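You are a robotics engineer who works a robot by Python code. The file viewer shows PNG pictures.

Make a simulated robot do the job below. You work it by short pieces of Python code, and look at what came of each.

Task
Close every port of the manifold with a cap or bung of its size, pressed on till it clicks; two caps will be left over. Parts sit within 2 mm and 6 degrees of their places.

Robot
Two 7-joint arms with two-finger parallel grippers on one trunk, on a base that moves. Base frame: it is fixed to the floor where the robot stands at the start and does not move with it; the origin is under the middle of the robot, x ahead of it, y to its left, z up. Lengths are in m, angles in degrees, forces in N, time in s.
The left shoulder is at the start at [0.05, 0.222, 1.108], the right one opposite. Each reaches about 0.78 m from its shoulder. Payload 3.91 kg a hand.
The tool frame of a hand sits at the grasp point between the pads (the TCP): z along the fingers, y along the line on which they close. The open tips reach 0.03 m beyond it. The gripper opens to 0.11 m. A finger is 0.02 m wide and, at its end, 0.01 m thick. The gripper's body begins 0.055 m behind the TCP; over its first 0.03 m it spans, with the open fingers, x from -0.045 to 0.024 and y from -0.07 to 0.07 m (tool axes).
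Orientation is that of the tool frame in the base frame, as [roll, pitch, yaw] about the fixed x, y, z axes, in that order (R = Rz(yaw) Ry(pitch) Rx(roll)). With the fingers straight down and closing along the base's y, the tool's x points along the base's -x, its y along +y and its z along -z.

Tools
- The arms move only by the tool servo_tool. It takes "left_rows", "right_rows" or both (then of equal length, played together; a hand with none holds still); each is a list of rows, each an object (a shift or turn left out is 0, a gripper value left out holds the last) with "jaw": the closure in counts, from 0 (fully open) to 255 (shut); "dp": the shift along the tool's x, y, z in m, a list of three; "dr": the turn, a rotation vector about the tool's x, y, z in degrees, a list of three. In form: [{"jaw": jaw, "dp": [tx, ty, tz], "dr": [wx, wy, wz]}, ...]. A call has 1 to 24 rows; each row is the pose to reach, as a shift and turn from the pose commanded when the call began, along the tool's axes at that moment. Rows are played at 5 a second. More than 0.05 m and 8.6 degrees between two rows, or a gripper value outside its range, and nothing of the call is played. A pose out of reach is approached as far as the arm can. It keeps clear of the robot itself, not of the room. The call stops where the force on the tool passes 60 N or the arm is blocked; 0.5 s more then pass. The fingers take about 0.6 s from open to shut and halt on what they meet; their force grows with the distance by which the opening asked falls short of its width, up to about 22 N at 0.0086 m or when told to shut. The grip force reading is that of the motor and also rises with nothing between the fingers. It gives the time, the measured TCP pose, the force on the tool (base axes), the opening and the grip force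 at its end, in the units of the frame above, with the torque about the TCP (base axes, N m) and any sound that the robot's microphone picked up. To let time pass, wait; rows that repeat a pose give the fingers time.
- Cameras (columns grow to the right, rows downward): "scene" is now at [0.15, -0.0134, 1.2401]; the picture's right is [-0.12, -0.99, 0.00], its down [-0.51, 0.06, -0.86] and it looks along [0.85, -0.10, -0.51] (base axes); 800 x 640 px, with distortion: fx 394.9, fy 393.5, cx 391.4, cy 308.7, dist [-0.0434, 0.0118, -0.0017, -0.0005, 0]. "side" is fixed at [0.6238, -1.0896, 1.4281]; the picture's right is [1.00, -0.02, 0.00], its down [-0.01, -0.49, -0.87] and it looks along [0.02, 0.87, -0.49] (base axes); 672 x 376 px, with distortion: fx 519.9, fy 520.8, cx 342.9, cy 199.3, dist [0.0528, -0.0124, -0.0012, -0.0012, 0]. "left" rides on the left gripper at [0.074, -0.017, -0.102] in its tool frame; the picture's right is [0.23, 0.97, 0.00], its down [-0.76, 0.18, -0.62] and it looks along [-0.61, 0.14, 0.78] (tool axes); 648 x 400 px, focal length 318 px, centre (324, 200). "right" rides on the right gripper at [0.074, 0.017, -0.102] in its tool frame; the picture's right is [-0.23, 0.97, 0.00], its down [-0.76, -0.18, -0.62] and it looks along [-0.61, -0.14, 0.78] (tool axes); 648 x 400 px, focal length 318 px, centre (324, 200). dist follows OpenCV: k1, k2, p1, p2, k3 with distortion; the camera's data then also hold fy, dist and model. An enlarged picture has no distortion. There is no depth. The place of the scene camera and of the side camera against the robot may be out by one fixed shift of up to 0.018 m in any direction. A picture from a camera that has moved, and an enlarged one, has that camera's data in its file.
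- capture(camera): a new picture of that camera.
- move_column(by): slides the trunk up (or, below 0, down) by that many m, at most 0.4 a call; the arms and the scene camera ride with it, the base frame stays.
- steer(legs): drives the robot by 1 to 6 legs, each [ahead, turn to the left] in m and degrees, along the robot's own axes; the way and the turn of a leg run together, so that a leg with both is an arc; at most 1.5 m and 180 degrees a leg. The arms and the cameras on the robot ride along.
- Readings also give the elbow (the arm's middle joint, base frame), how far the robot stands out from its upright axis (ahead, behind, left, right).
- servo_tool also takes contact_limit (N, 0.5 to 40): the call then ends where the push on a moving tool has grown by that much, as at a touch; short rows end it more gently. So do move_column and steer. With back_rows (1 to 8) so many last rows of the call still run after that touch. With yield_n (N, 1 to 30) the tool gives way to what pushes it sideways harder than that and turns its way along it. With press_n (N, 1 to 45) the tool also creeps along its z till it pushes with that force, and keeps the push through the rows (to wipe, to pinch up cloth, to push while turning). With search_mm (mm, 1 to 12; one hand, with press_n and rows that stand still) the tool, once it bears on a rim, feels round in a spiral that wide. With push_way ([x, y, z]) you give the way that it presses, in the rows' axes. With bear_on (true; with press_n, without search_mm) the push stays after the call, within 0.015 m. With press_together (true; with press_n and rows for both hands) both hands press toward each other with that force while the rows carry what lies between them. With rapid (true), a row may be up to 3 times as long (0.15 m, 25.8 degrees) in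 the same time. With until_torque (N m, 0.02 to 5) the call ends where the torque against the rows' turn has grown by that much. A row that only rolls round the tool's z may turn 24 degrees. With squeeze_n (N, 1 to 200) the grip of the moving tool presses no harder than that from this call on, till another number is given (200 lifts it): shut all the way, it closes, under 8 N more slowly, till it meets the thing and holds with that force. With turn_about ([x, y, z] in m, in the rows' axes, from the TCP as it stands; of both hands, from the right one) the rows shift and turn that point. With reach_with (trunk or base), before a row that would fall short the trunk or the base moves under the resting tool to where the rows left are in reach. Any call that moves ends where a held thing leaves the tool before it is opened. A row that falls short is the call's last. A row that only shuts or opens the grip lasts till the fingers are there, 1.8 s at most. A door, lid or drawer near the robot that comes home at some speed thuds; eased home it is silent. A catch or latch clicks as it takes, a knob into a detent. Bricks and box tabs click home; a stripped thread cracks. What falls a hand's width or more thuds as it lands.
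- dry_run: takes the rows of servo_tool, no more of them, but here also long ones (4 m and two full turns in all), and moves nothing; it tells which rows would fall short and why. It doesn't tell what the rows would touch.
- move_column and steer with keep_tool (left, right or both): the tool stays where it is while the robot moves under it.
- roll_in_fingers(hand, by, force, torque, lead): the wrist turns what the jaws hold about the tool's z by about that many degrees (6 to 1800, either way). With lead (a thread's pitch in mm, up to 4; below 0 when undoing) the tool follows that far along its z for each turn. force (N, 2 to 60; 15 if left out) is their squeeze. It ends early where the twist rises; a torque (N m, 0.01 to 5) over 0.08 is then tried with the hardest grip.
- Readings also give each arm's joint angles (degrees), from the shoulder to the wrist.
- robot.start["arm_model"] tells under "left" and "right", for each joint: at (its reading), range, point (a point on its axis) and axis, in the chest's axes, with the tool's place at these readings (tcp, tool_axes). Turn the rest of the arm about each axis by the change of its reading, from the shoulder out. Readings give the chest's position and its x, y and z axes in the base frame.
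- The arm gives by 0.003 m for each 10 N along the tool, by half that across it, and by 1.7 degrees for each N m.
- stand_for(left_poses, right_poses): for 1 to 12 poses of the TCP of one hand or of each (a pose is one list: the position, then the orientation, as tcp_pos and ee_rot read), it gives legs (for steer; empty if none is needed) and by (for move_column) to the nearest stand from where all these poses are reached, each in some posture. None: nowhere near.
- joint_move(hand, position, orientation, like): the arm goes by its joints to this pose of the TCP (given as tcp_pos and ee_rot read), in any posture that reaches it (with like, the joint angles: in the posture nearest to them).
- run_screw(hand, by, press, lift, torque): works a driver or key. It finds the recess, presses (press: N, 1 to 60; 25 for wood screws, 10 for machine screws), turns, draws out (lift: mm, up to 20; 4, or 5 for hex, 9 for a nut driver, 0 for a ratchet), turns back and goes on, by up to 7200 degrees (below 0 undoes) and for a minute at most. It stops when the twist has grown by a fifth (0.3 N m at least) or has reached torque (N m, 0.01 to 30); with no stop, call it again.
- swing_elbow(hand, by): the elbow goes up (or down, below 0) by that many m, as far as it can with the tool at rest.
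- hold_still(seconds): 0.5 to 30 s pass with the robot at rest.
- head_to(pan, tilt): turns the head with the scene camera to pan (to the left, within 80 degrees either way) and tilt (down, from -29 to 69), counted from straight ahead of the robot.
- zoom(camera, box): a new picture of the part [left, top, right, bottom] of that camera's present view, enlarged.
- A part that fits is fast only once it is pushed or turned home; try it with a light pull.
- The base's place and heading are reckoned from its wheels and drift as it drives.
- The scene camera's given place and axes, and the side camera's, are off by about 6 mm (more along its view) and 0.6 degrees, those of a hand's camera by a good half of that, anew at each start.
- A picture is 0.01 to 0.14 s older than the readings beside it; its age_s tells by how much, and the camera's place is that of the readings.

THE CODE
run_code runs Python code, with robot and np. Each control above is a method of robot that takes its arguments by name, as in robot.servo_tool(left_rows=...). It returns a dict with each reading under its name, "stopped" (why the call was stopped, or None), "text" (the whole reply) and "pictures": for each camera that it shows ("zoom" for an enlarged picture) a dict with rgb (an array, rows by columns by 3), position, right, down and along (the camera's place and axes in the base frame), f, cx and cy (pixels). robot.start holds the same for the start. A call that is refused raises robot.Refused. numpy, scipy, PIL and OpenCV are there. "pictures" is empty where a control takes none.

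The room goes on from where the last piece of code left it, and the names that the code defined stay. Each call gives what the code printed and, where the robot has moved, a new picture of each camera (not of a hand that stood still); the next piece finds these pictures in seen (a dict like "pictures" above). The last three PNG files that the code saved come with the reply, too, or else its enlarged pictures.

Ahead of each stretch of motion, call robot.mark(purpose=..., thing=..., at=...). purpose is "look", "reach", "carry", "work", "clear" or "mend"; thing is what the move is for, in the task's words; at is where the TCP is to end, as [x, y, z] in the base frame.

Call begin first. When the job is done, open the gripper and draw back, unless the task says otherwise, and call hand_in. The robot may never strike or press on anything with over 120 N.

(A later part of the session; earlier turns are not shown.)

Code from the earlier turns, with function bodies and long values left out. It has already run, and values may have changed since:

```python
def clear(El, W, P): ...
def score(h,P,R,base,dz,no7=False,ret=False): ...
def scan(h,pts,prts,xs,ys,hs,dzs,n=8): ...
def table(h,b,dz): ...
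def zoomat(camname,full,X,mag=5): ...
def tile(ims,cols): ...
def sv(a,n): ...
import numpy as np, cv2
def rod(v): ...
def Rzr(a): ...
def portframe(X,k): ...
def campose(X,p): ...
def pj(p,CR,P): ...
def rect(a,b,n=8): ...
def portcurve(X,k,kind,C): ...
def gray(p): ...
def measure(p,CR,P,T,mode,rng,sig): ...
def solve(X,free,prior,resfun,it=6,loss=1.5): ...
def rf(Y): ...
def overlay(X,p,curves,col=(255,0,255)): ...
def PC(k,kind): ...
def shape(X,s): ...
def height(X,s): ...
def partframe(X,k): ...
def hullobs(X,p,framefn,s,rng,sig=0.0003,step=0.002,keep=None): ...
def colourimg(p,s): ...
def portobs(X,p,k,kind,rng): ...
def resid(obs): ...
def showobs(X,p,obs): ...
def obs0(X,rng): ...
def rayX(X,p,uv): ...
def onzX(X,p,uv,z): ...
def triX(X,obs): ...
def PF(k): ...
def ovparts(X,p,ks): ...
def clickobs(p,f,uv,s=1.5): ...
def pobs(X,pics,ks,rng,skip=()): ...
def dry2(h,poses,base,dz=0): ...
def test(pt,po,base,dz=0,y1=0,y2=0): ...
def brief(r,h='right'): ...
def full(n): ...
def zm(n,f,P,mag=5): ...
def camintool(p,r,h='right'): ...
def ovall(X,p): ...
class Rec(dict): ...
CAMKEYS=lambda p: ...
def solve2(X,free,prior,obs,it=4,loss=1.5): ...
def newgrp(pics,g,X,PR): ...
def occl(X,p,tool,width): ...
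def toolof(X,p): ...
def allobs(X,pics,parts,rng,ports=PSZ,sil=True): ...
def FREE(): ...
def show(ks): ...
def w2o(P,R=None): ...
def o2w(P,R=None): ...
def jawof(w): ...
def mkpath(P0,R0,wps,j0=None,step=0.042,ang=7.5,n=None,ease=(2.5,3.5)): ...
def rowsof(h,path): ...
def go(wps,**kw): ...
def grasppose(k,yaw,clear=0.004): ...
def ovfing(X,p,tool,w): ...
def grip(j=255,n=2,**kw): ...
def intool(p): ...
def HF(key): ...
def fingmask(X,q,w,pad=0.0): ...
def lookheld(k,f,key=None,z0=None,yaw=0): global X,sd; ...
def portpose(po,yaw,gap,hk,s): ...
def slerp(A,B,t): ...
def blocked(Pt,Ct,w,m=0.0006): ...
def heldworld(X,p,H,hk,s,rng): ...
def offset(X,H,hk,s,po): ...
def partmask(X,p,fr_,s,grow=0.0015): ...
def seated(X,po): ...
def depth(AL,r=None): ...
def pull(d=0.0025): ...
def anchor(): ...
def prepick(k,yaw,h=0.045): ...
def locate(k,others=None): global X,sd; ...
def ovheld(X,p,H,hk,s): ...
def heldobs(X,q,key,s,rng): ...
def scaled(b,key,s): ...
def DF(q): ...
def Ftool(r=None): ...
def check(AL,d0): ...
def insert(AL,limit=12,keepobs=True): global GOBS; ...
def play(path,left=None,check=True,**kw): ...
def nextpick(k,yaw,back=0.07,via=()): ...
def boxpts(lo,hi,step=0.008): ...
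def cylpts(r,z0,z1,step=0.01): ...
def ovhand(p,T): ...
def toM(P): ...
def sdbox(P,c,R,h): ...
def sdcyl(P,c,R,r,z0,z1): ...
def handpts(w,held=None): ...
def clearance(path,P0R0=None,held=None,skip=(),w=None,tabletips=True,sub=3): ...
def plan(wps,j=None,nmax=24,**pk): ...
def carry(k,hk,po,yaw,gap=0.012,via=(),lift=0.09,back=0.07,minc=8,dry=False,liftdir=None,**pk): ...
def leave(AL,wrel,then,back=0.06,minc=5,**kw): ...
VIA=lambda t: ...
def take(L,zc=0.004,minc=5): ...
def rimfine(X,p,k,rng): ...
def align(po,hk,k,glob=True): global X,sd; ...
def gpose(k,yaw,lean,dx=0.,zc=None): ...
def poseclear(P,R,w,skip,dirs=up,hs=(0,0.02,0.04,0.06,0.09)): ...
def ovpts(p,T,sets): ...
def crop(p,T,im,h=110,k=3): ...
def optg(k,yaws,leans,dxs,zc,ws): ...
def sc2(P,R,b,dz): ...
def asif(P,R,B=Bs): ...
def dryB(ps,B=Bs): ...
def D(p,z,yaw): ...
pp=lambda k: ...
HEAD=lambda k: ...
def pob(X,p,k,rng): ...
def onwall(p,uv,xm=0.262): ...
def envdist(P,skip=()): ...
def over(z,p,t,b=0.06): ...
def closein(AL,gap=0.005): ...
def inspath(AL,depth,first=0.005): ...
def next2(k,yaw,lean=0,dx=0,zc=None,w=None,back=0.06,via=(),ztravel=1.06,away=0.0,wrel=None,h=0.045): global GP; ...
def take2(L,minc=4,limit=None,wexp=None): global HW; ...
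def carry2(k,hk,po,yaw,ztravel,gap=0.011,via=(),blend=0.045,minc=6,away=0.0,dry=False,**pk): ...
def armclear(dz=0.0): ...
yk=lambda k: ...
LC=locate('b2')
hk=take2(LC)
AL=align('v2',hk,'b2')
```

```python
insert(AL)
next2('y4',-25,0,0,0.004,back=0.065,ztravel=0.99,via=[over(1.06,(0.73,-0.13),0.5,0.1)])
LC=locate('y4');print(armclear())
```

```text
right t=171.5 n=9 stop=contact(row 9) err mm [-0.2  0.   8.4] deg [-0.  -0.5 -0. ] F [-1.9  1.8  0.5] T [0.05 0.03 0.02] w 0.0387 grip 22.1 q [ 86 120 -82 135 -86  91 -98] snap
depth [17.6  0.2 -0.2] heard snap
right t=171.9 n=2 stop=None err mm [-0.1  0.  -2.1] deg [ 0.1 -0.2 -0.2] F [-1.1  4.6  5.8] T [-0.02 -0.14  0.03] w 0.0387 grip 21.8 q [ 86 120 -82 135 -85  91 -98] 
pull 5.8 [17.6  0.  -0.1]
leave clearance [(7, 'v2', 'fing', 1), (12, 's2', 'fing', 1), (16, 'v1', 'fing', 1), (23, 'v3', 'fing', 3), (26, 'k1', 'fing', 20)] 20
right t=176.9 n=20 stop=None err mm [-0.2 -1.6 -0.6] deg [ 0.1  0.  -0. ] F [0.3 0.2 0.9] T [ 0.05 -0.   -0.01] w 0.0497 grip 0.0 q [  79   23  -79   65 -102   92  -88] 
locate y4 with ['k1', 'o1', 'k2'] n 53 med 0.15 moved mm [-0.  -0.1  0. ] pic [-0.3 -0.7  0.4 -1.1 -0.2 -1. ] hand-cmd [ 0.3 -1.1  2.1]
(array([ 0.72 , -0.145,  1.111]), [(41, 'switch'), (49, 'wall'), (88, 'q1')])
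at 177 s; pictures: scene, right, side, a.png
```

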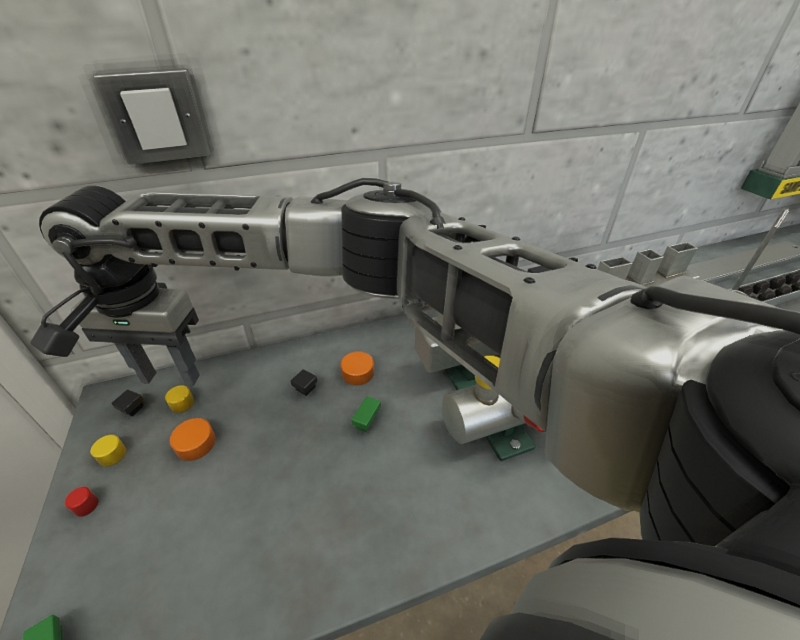

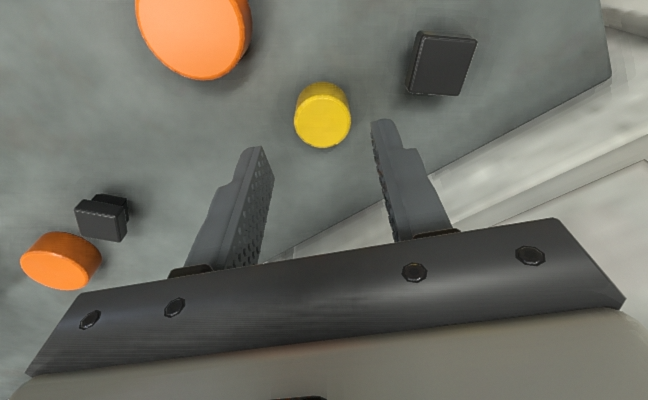

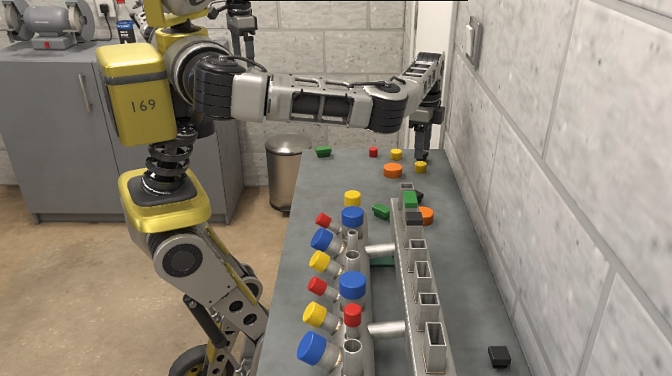

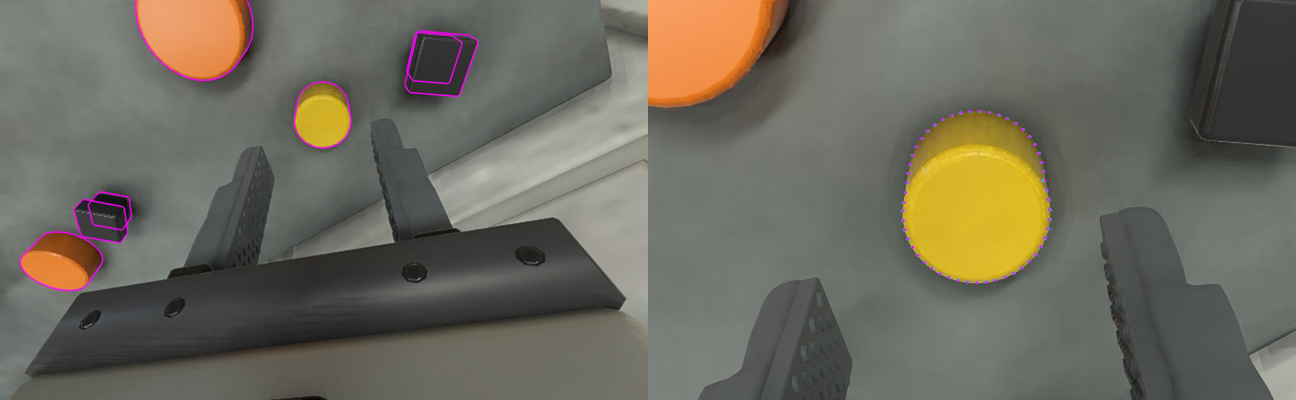

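```python
hk=take2(LC)
carry2('y4',hk,'v4',-50,0.96,blend=0.045,away=0.005,via=[over(1.065,(0.72,-0.14),0.5,0.12)])
AL=align('v4',hk,'y4')
```

```text
take clearance [(8, 'k1', 'fing', 4), (26, 'o1', 'fing', 3), (38, 'switch', 'wrist', 1)]
right t=178.1 n=4 stop=None err mm [0.1 0.6 1.3] deg [ 0.1 -0.1 -0.1] F [0.  0.8 0.9] T [-0.03  0.03 -0.03] w 0.0497 grip 0.1 q [  75   21  -80   62 -104   87  -89] 
right t=179.0 n=1 stop=None err mm [0.  0.6 1. ] deg [ 0.1 -0.1 -0.1] F [-0.5  0.5 -0. ] T [-0.02  0.01  0.01] w 0.0298 grip 22.1 q [  75   21  -80   62 -104   87  -89] 
h13 [-0.3  -0.08 11.38] [ 0.16  0.32 -0.  ] sd [0.3  0.09 0.26] n 60 med 0.12
carry clearance [(11, 'v4', 'part', 22), (14, 'k1', 'fing', 1), (25, 'v5', 'fing', 22), (28, 'o1', 'fing', 2)] 22
right t=183.8 n=22 stop=None err mm [-1.2  1.7  1.3] deg [ 0.1  0.1 -0.1] F [-0.   0.2  0. ] T [ 0.03  0.05 -0.  ] w 0.0298 grip 21.7 q [  81  132  -77  118  -82   93 -115] 
align v4 ['v3', 'q3', 's4', 's5', 's6'] n 294 side 58 med 0.19 offset mm [-0.23 -0.2  12.81] tilt/yaw [  0.3  -0.2 -50.1] pic [ 0.3 -0.4  0.5  0.2  0.1  0.2] h [-0.61 -0.08 11.67] hs [-1.1 -0.5 -0.6  0.2 -0. ]
at 184 s; pictures: scene, right, side, b.png, a.png
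```

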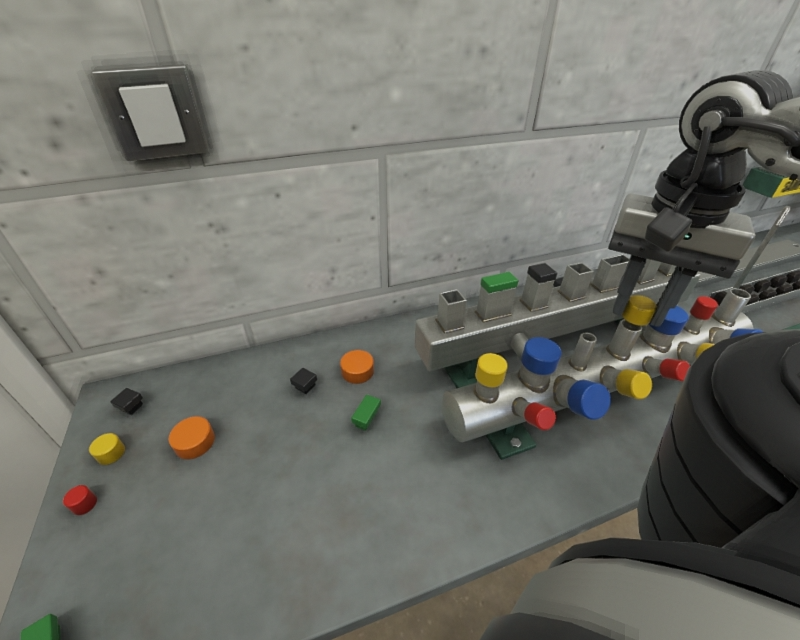

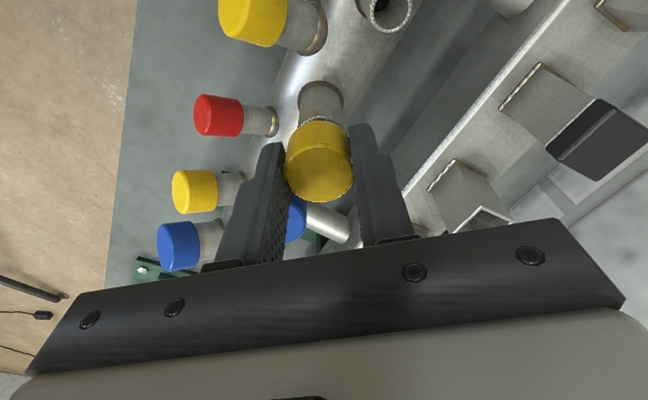

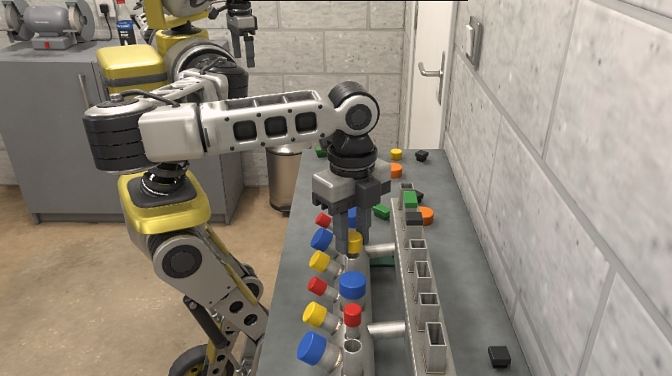

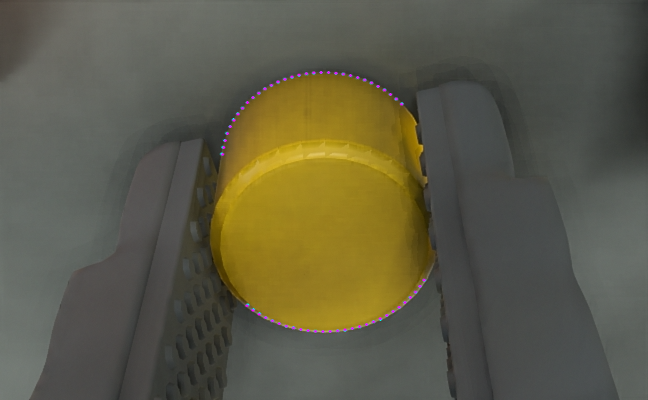

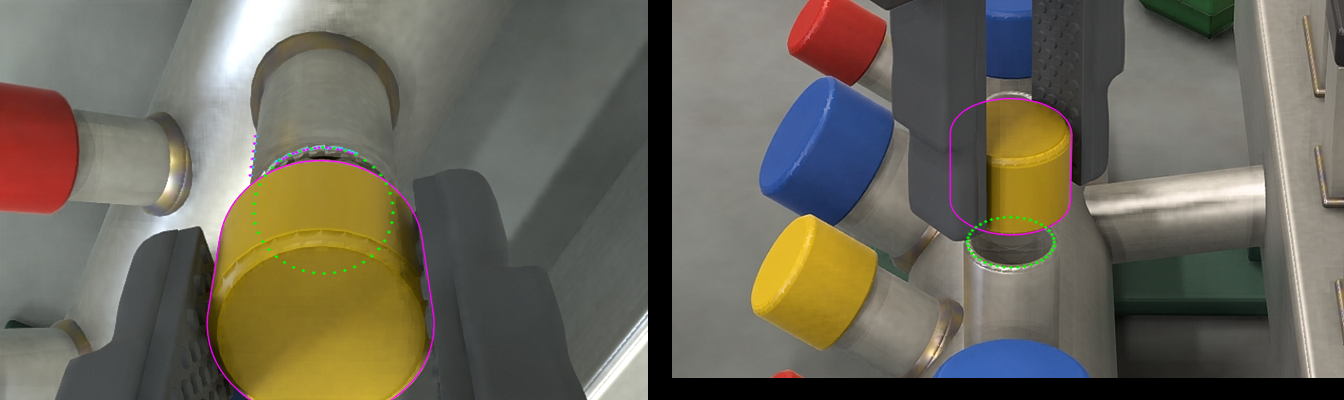

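```python
insert(AL)
next2('k1',yk('k1')-90,0,0,0.0155,w=0.042,back=0.07,ztravel=0.99,via=[over(1.062,(0.72,-0.15),0.5,0.12)])
LC=locate('k1');print(armclear())
```

```text
right t=186.3 n=9 stop=contact(row 9) err mm [-0.8 -0.1  6.4] deg [-0.1 -0.1 -0. ] F [ 0.3 -4.2 -1.9] T [ 0.03  0.03 -0.04] w 0.0297 grip 22.0 q [  82  132  -84  119  -86   88 -115] snap
depth [19.6  0.6 -0.7] heard snap
right t=186.7 n=2 stop=None err mm [-0.8 -0.1 -2.4] deg [-0.2 -0.1 -0. ] F [-1.4 -2.2  6.3] T [-0.04 -0.   -0.02] w 0.0297 grip 21.5 q [  82  132  -84  119  -86   88 -115] 
pull 6.3 [19.6  0.6 -0.7]
leave clearance [(6, 'v4', 'fing', 1), (20, 'wall', 'rail', 23), (21, 'v5', 'fing', 1), (23, 's4', 'fing', 1), (29, 'v3', 'fing', 1)] 24
right t=192.6 n=24 stop=None err mm [2.8 2.7 1.7] deg [-0.1  0.   0.2] F [0.3 0.2 0.4] T [ 0.01  0.02 -0.  ] w 0.0425 grip 0.0 q [  84    5  -82   38 -100   90  -78] 
locate k1 with ['o1'] n 43 med 0.24 moved mm [ 0.  -0.1  0.2] pic [-1.2 -0.3  0.5 -0.3  0.5 -0.3] hand-cmd [ 0.6 -1.9  1. ]
(array([ 0.695, -0.063,  1.135]), [(37, 'wall'), (59, 'switch'), (155, 'v1')])
at 193 s; pictures: scene, right, side, a.png
```

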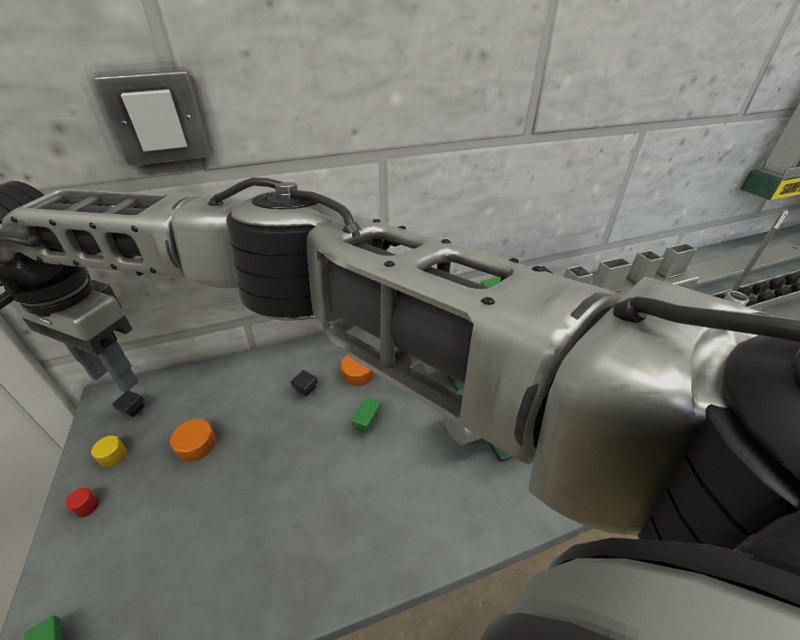

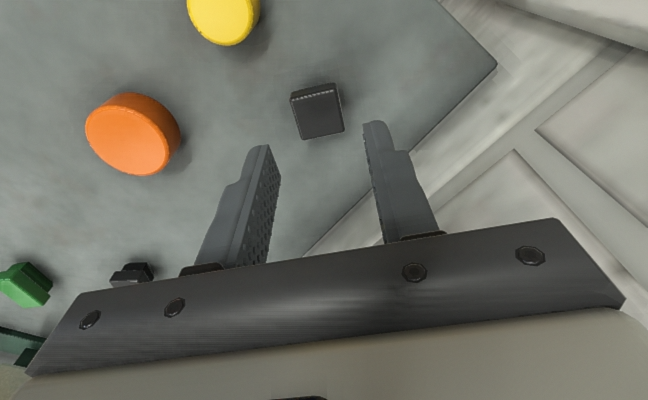

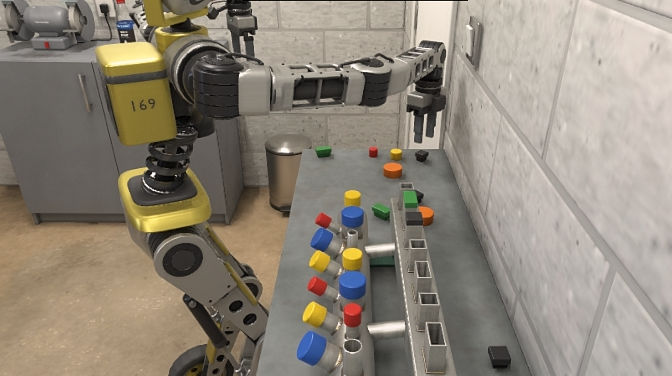

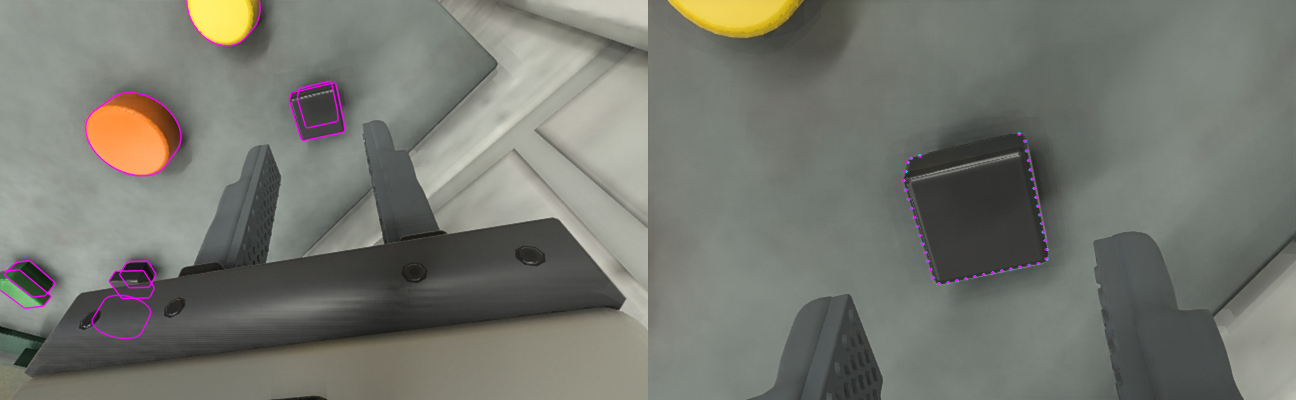

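```python
hk=take2(LC)
carry2('k1',hk,'q1',-90,0.97,gap=0.012,blend=0.045,away=0.005,via=[over(1.085,(0.78,-0.12),0.6,0.1)])
AL=align('q1',hk,'k1')
sv(tile([AL['sc']['rgb'][120:520,76:724],AL['sz']['rgb']],2),'c.png')
```

```text
take clearance [(18, 'wall', 'rail', 1), (35, 'y3', 'fing', 3), (59, 'o1', 'fing', 4)]
right t=193.9 n=4 stop=None err mm [-1.  -3.1  0.4] deg [ 0.1 -0.1  0.2] F [ 0.1 -0.1  0.4] T [0.02 0.01 0.  ] w 0.0425 grip 0.1 q [  80    6  -83   40 -101   85  -78] 
right t=194.8 n=1 stop=None err mm [-0.9 -3.2  0.1] deg [ 0.1 -0.1  0.2] F [-1.2 -0.8 -0.1] T [-0.01 -0.01 -0.05] w 0.0262 grip 21.9 q [  80    6  -83   40 -101   85  -78] 
h14 [ 0.61 -0.06 20.51] [ 0.08  0.1  -0.36] sd [0.25 0.11 0.4 ] n 31 med 0.16
carry clearance [(12, 'q1', 'part', 18), (21, 'wall', 'rail', 1), (33, 'q2', 'part', 18), (34, 'y3', 'fing', 1)] 18
right t=198.8 n=18 stop=None err mm [-1.2 -3.3  2.1] deg [ 0.1 -0.2  0. ] F [-0.4 -1.3  0.5] T [-0.02  0.03  0.01] w 0.0262 grip 21.9 q [ 86  93 -69 116 -83 104 -38] 
align q1 ['q2', 'v1', 'v2', 's1', 's2'] n 222 side 25 med 0.19 offset mm [-0.53 -5.29 14.53] tilt/yaw [ -0.1  -0.2 -90.9] pic [-0.3 -1.2  0.3 -0.7  0.7  0.1] h [ 0.91 -0.06 19.64] hs [-1.1 -0.5 -0.6  0.5 -0. ]
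at 199 s; pictures: scene, right, side, b.png, a.png, c.png
```

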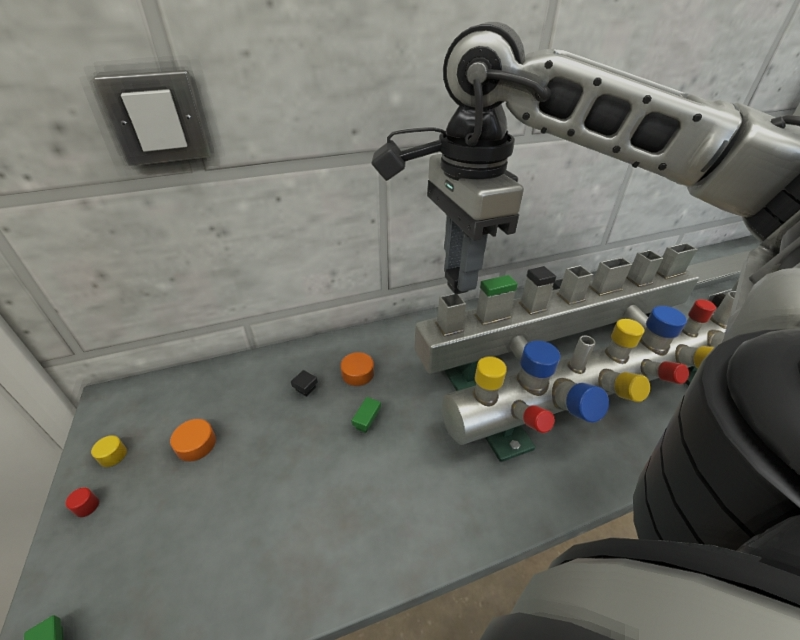

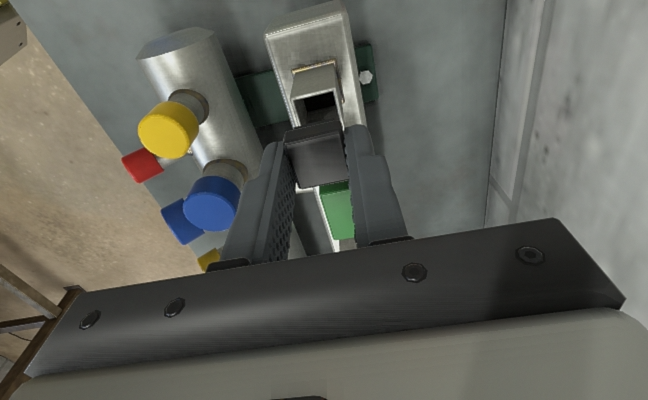

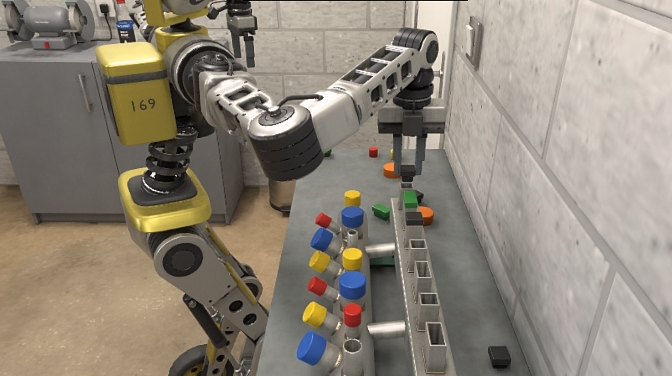

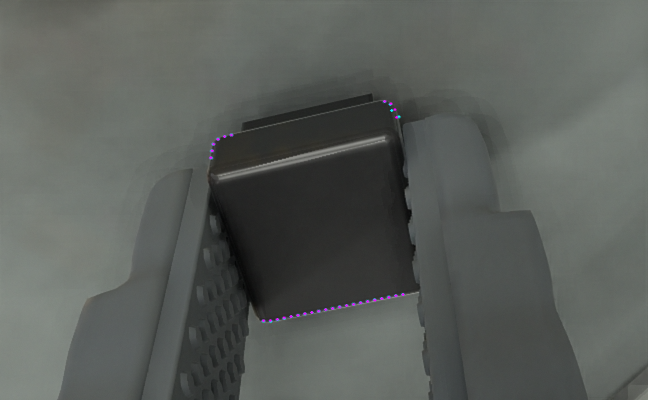

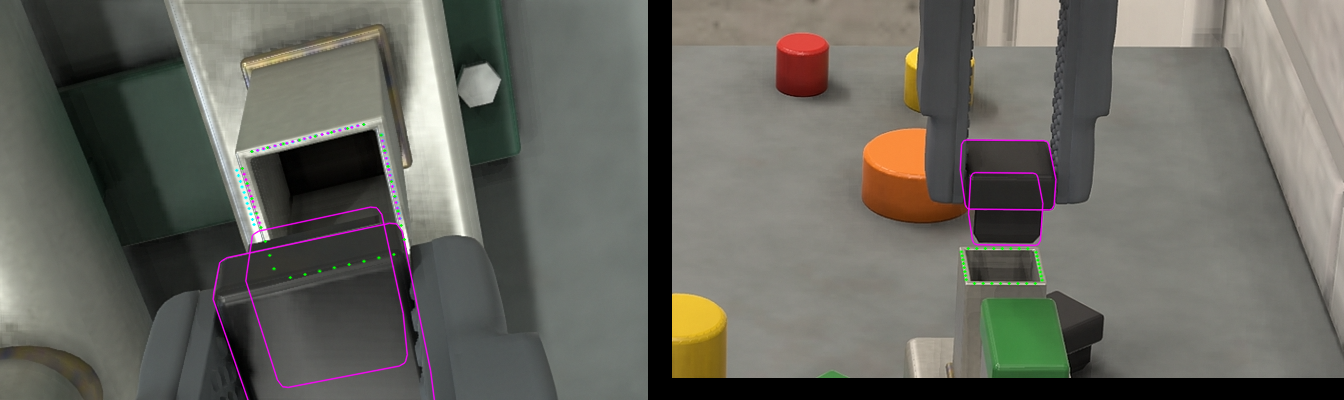

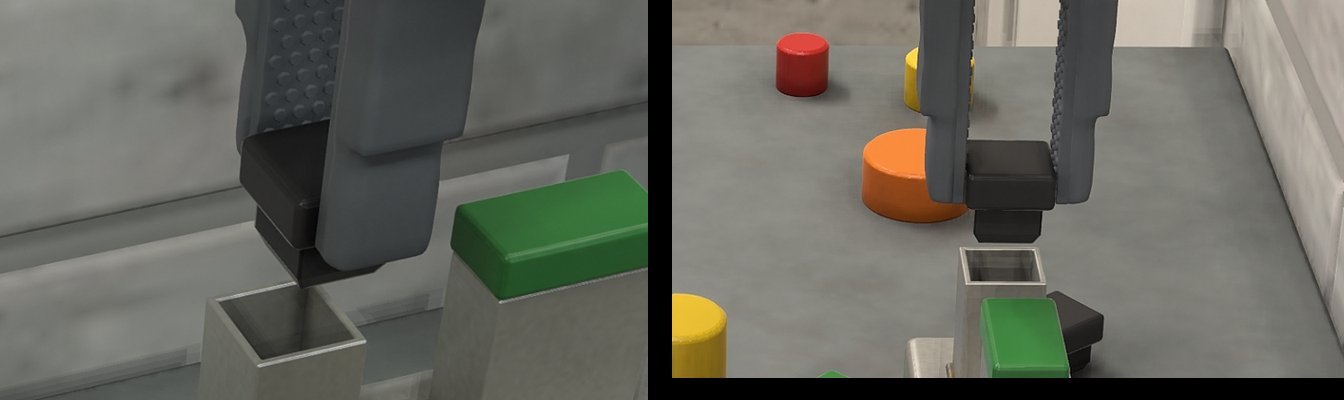

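```python
AL=closein(AL,0.006)
sv(tile([AL['sc']['rgb'][120:520,76:724],AL['sz']['rgb']],2),'c.png')
if np.linalg.norm(AL['o'][:2])<0.002:
    insert(AL)
    next2('k2',yk('k2')-90,0,0,0.0155,w=0.042,back=0.055,ztravel=1.04)
    LC=locate('k2');print(armclear())
```

```text
right t=199.6 n=2 stop=None err mm [-1.1 -1.9 -0. ] deg [ 0.1 -0.1  0.1] F [-0.3  0.4  0.5] T [ 0.02 -0.01 -0.04] w 0.0262 grip 22.0 q [ 84  92 -70 116 -84 103 -37] 
align q1 ['q2', 'v1', 's1', 's2'] n 180 side 25 med 0.14 offset mm [-0.06  1.42  5.12] tilt/yaw [ -0.   -0.3 -90.1] pic [ 0.7 -0.2  0.6 -0.2  0.1 -0. ] h [ 1.11 -0.03 19.86] hs [-1.1 -0.5 -0.6  0.4 -0. ]
right t=201.6 n=6 stop=contact(row 6) err mm [-0.2 -2.   7.3] deg [ 0.3 -0.6 -0.2] F [-0.9  0.   1.2] T [-0.04  0.04  0.01] w 0.0262 grip 22.0 q [ 82  94 -72 117 -85  99 -37] snap
depth [12.7 -2.1 -0.3] heard snap
right t=202.0 n=2 stop=None err mm [-0.1 -1.9 -2.1] deg [-0.2 -0.3 -0.2] F [-3.8  3.7  3.9] T [-0.2   0.04 -0.03] w 0.0262 grip 21.9 q [ 82  93 -71 117 -85  99 -37] 
pull 3.9 [12.7 -1.9 -0.1]
leave clearance [(6, 'q1', 'fing', 1), (35, 'q2', 'fing', 1), (36, 'k2', 'fing', 14), (50, 'o2', 'fing', 14), (52, 'sqtube', 'fing', 1)] 14
right t=206.2 n=14 stop=None err mm [-1.2  0.9 -0.9] deg [-0.2 -0.3 -0.1] F [-0.8  0.3  0.1] T [ 0.02  0.   -0.  ] w 0.0411 grip 0.1 q [ 74  56 -75 100 -99  93 -56] 
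locate k2 with ['g2'] n 43 med 0.45 moved mm [-0.5 -0.1 -0.4] pic [-0.7 -0.1  2.1 -0.3 -0.1 -0.4] hand-cmd [-0.3 -0.7  0.3]
(array([ 0.689, -0.314,  1.117]), [(64, 'q1'), (65, 'q2'), (72, 'q3')])
at 206 s; pictures: scene, right, side, c.png, a.png
```

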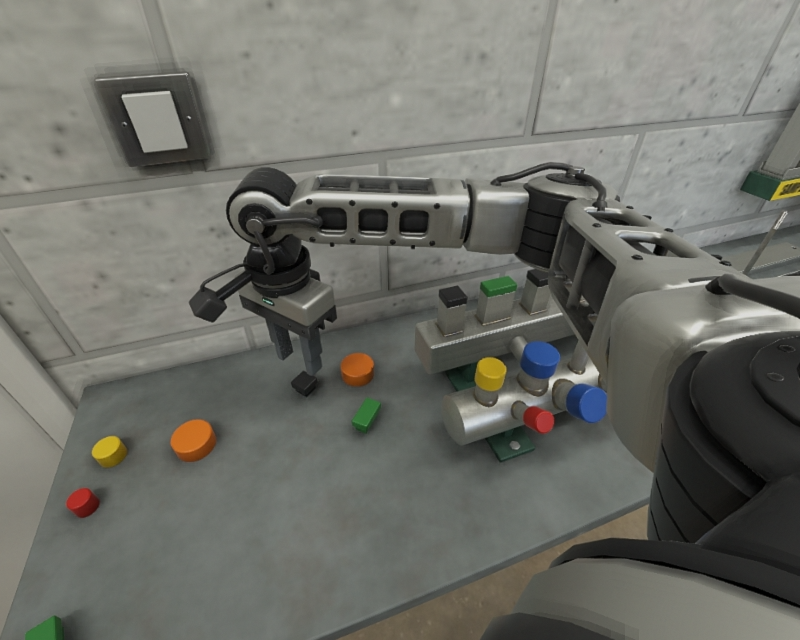

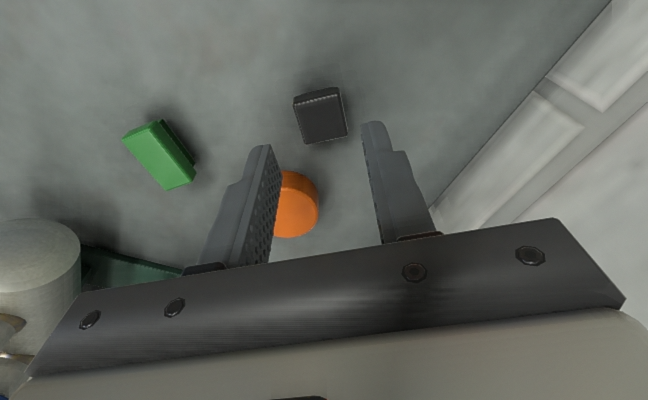

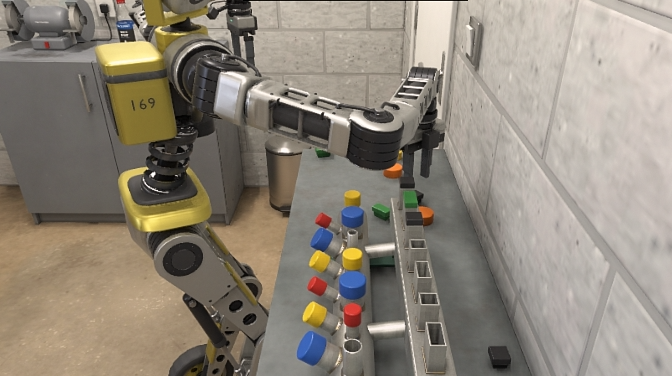

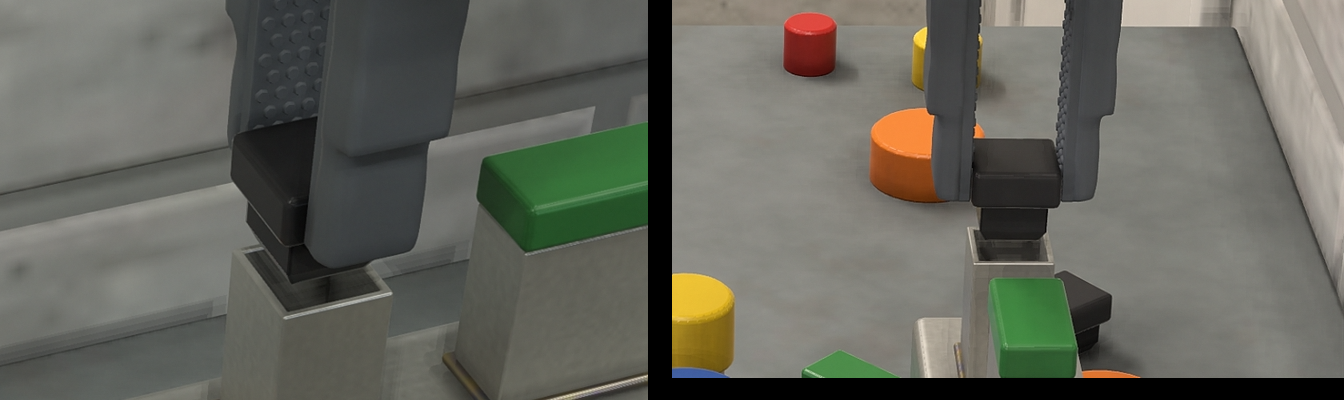

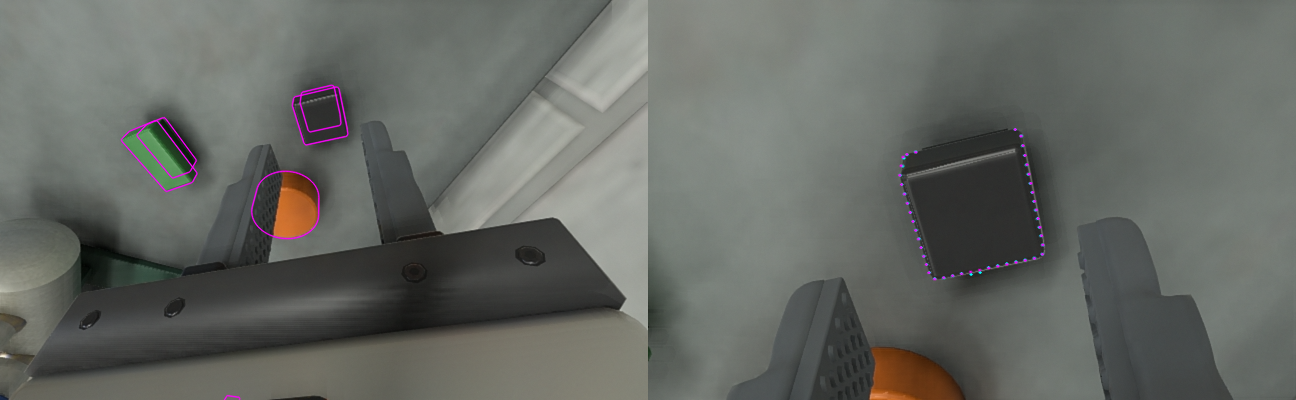

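```python
hk=take2(LC);print(armclear())
carry2('k2',hk,'q4',-90,1.06,gap=0.012,blend=0.08,via=[over(1.09,(0.775,-0.22),0.5,0.06)])
AL=align('q4',hk,'k2')
sv(tile([AL['sc']['rgb'][120:520,76:724],AL['sz']['rgb']],2),'b.png')
```

```text
take clearance [(33, 'o2', 'fing', 4), (55, 'g2', 'fing', 4), (57, 'wall', 'rail', 4)]
right t=207.5 n=4 stop=None err mm [-1.4 -0.2  0.8] deg [-0.  -0.   0.2] F [-0.1  0.   0.5] T [-0.06  0.01  0.05] w 0.0411 grip 0.1 q [  69   55  -77   98 -102   88  -58] 
right t=208.0 n=1 stop=None err mm [-1.5 -0.4  0.8] deg [-0.  -0.   0.2] F [-0.2 -0.   0.5] T [-0.02 -0.03  0.02] w 0.0261 grip 21.8 q [  69   55  -77   98 -102   88  -58] 
h15 [-0.55 -0.04 21.58] [-0.09  0.24  0.56] sd [0.26 0.12 0.42] n 29 med 0.2
(array([ 0.689, -0.313,  1.102]), [(40, 'q1'), (47, 'q2'), (59, 'q3')])
carry clearance [(12, 'q4', 'part', 18), (35, 'o2', 'fing', 1), (35, 'q1', 'part', 10), (35, 'q3', 'part', 15)] 18
right t=212.0 n=18 stop=None err mm [-0.  -2.6 -1.7] deg [-0.1 -0.1  0.3] F [ 0.9  0.2 -0.2] T [0.   0.01 0.03] w 0.0260 grip 22.1 q [ 75 112 -66  97 -83  99 -76] 
align q4 ['q5', 'v3', 'v4', 'v5', 's3', 's4', 's5'] n 315 side 33 med 0.17 offset mm [ 0.15 -2.65 12.91] tilt/yaw [ -0.2   0.6 -89.8] pic [ 0.  -0.   0.8  0.1 -0.2 -0.8] h [-0.47 -0.04 21.31] hs [-1.1 -0.5 -0.6  0.5 -0. ]
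at 212 s; pictures: scene, right, side, a.png, b.png
```

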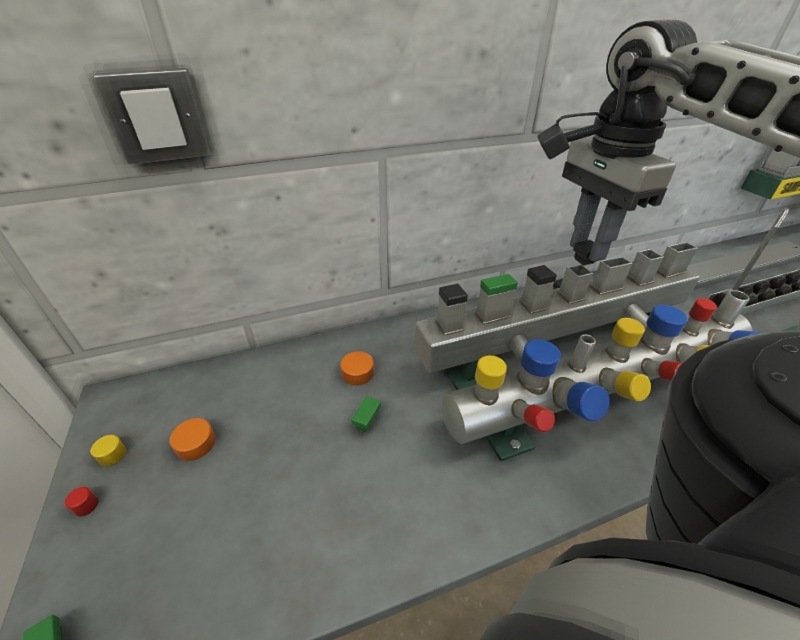

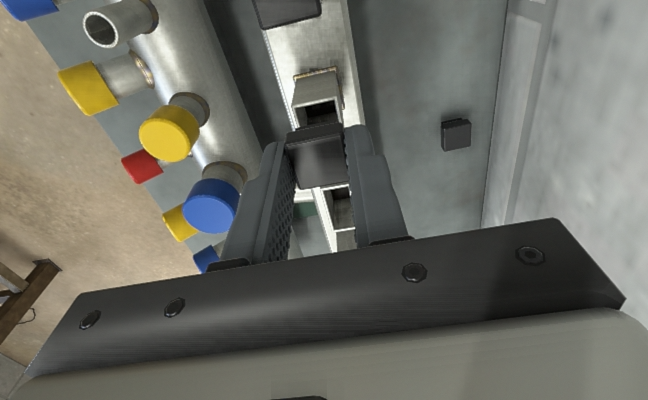

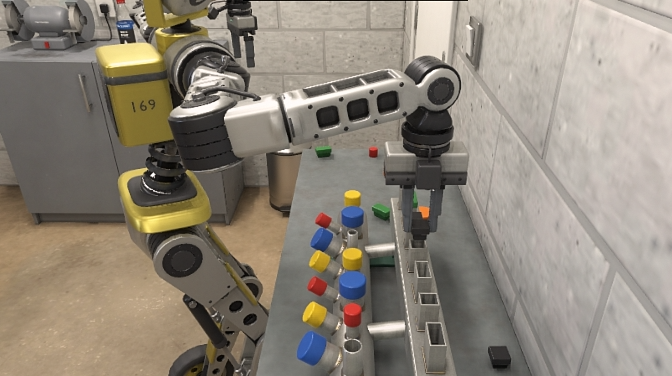

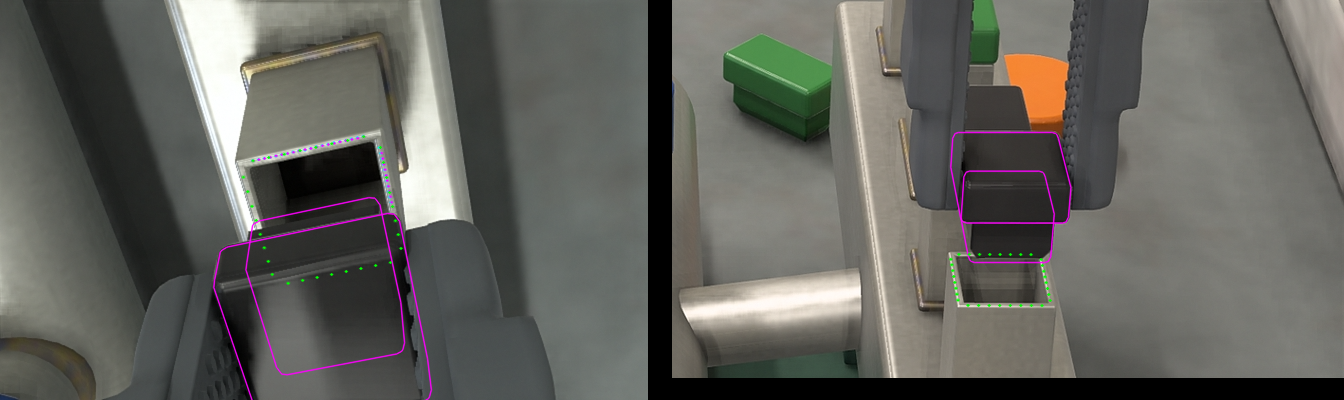

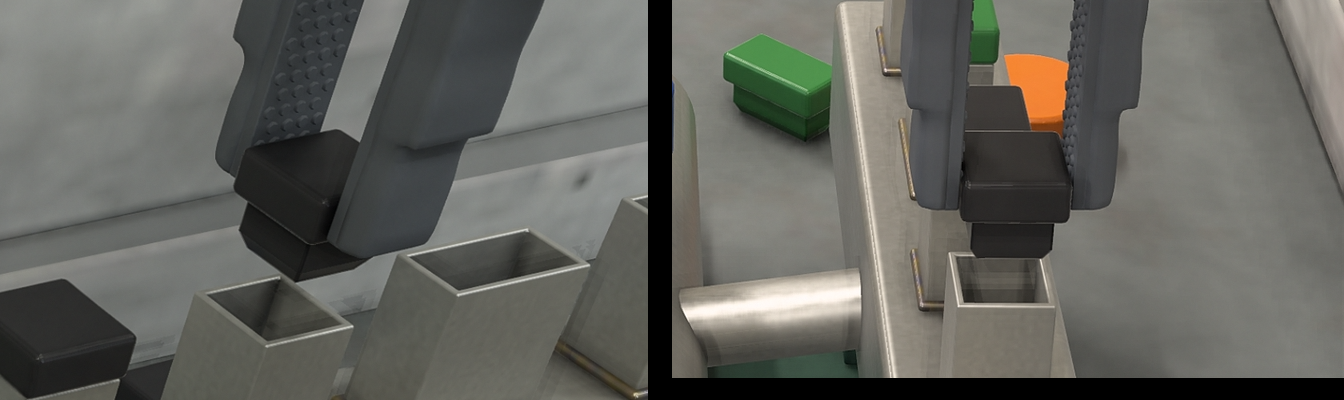

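```python
insert(AL)
next2('y3',-80,0,0,0.004,back=0.06,ztravel=0.99,via=[over(1.075,(0.76,-0.15),0.5,0.12)])
LC=locate('y3');print(armclear())
```

```text
right t=214.2 n=7 stop=contact(row 7) err mm [-0.9 -0.7  8.4] deg [ 0.1 -0.5 -0.4] F [-3.   1.4 -0.7] T [-0.15  0.02 -0.01] w 0.0260 grip 21.9 q [ 74 113 -70  99 -83  94 -76] snap
depth [11.6 -0.7 -1. ] heard snap
right t=214.6 n=2 stop=None err mm [-0.9 -0.7 -2.3] deg [-0.  -0.3 -0.5] F [-5.9  0.7  6.1] T [-0.18  0.05  0.04] w 0.0259 grip 22.0 q [ 74 113 -70  99 -83  94 -75] 
pull 6.1 [11.6 -0.7 -0.9]
leave clearance [(7, 'q4', 'fing', 1), (28, 'y3', 'fing', 24), (31, 'r3', 'fing', 24), (36, 'q5', 'fing', 1), (39, 'q3', 'fing', 2)] 24
right t=221.2 n=24 stop=None err mm [1.  1.  0.2] deg [ 0.2  0.1 -0.2] F [-0.  0.  1.] T [-0.02 -0.   -0.02] w 0.0481 grip 0.1 q [ 82  10 -84  59 -99  90 -24] 
locate y3 with ['r3'] n 53 med 0.30 moved mm [-0.1  0.2 -0. ] pic [-0.5 -0.3  1.  -0.1  0.4 -0. ] hand-cmd [ 0.8 -1.8  0.3]
(array([ 0.703, -0.081,  1.123]), [(105, 'wall'), (109, 'switch'), (135, 'q1')])
at 221 s; pictures: scene, right, side, a.png
```

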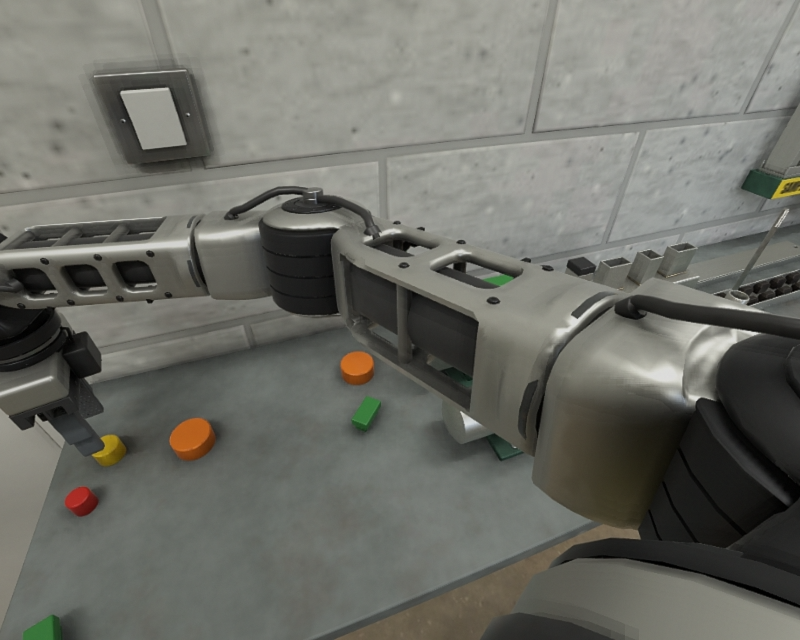

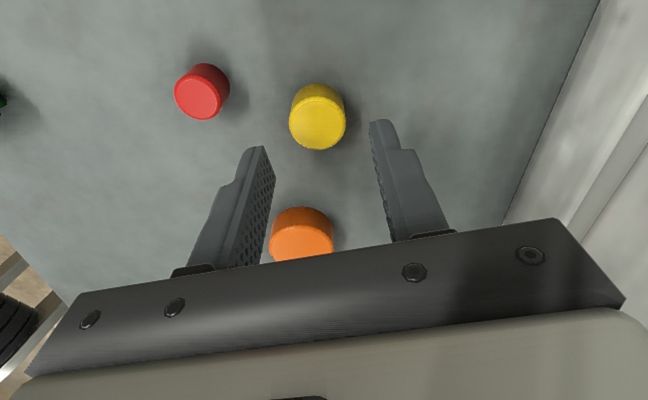

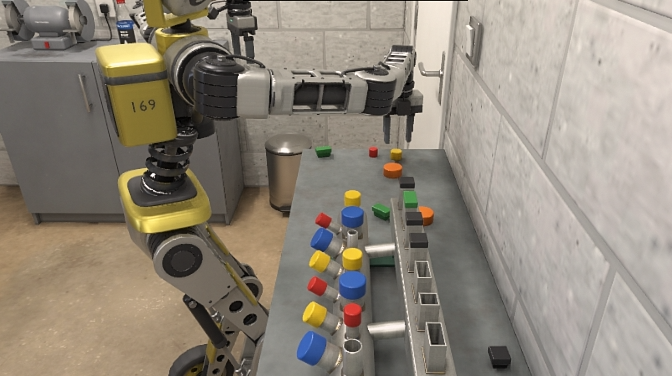

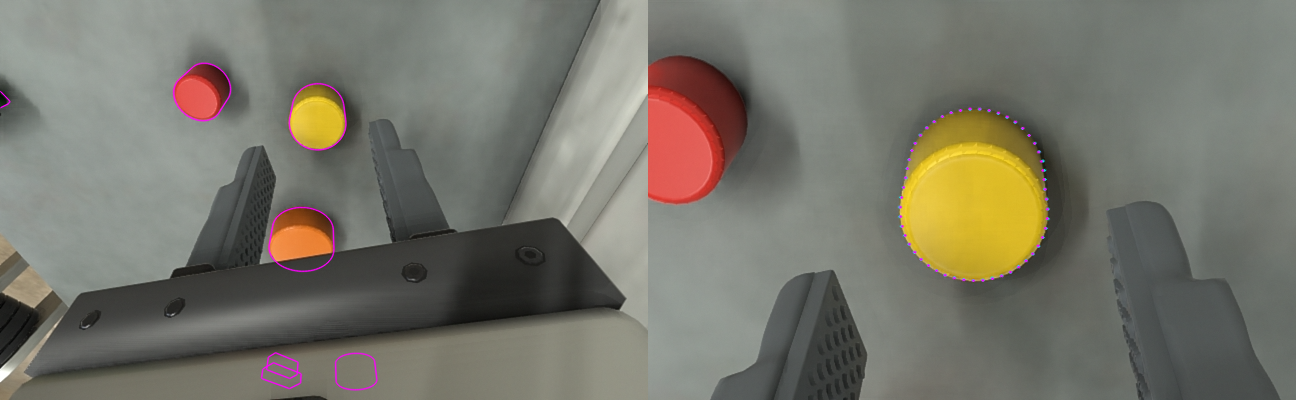

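```python
hk=take2(LC)
carry2('y3',hk,'v7',-135,0.95,gap=0.013,blend=0.04,via=[over(1.062,(0.70,-0.15),0.45,0.14)])
AL=align('v7',hk,'y3');print(armclear())
```

```text
take clearance [(14, 'r3', 'fing', 4), (59, 'o1', 'fing', 4), (79, 'wall', 'rail', 1)]
right t=222.3 n=4 stop=None err mm [ 2.5  1.2 -0.1] deg [0.2 0.2 0.1] F [-0.1  0.3 -0.2] T [-0.01 -0.02  0.03] w 0.0481 grip 0.0 q [  78    8  -86   56 -101   85  -26] 
right t=222.9 n=1 stop=None err mm [ 2.4  1.3 -0.2] deg [0.2 0.2 0.1] F [0.1 0.7 0.1] T [-0.01 -0.05  0.03] w 0.0291 grip 21.9 q [  78    8  -86   56 -101   85  -26] 
h16 [-0.83 -0.03 11.35] [ 0.06  0.15 -0.  ] sd [0.3  0.09 0.27] n 56 med 0.1
carry clearance [(13, 'v7', 'part', 24), (21, 'r3', 'fing', 1), (30, 'v6', 'fing', 24), (33, 'q1', 'fing', 13)] 24
right t=228.2 n=24 stop=None err mm [ 0.3 -0.7  1.7] deg [-0.2  0.1  0.2] F [-0.2 -0.1 -0.3] T [-0.   -0.01 -0.03] w 0.0291 grip 21.6 q [ 78 126 -80  73 -83  92 -69] 
align v7 ['v6', 's6', 's5'] n 242 side 44 med 0.18 offset mm [ 1.58 -0.68 15.77] tilt/yaw [  -0.5   -0.1 -134.9] pic [ 0.5  0.2  0.2 -0.1 -0.9 -0.5] h [-0.91 -0.11 11.52] hs [-1.1 -0.5 -0.6  0.5 -0. ]
(array([ 0.403, -0.479,  1.195]), [(168, 'rod'), (195, 'v6'), (196, 'q7')])
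at 228 s; pictures: scene, right, side, b.png, a.png
```

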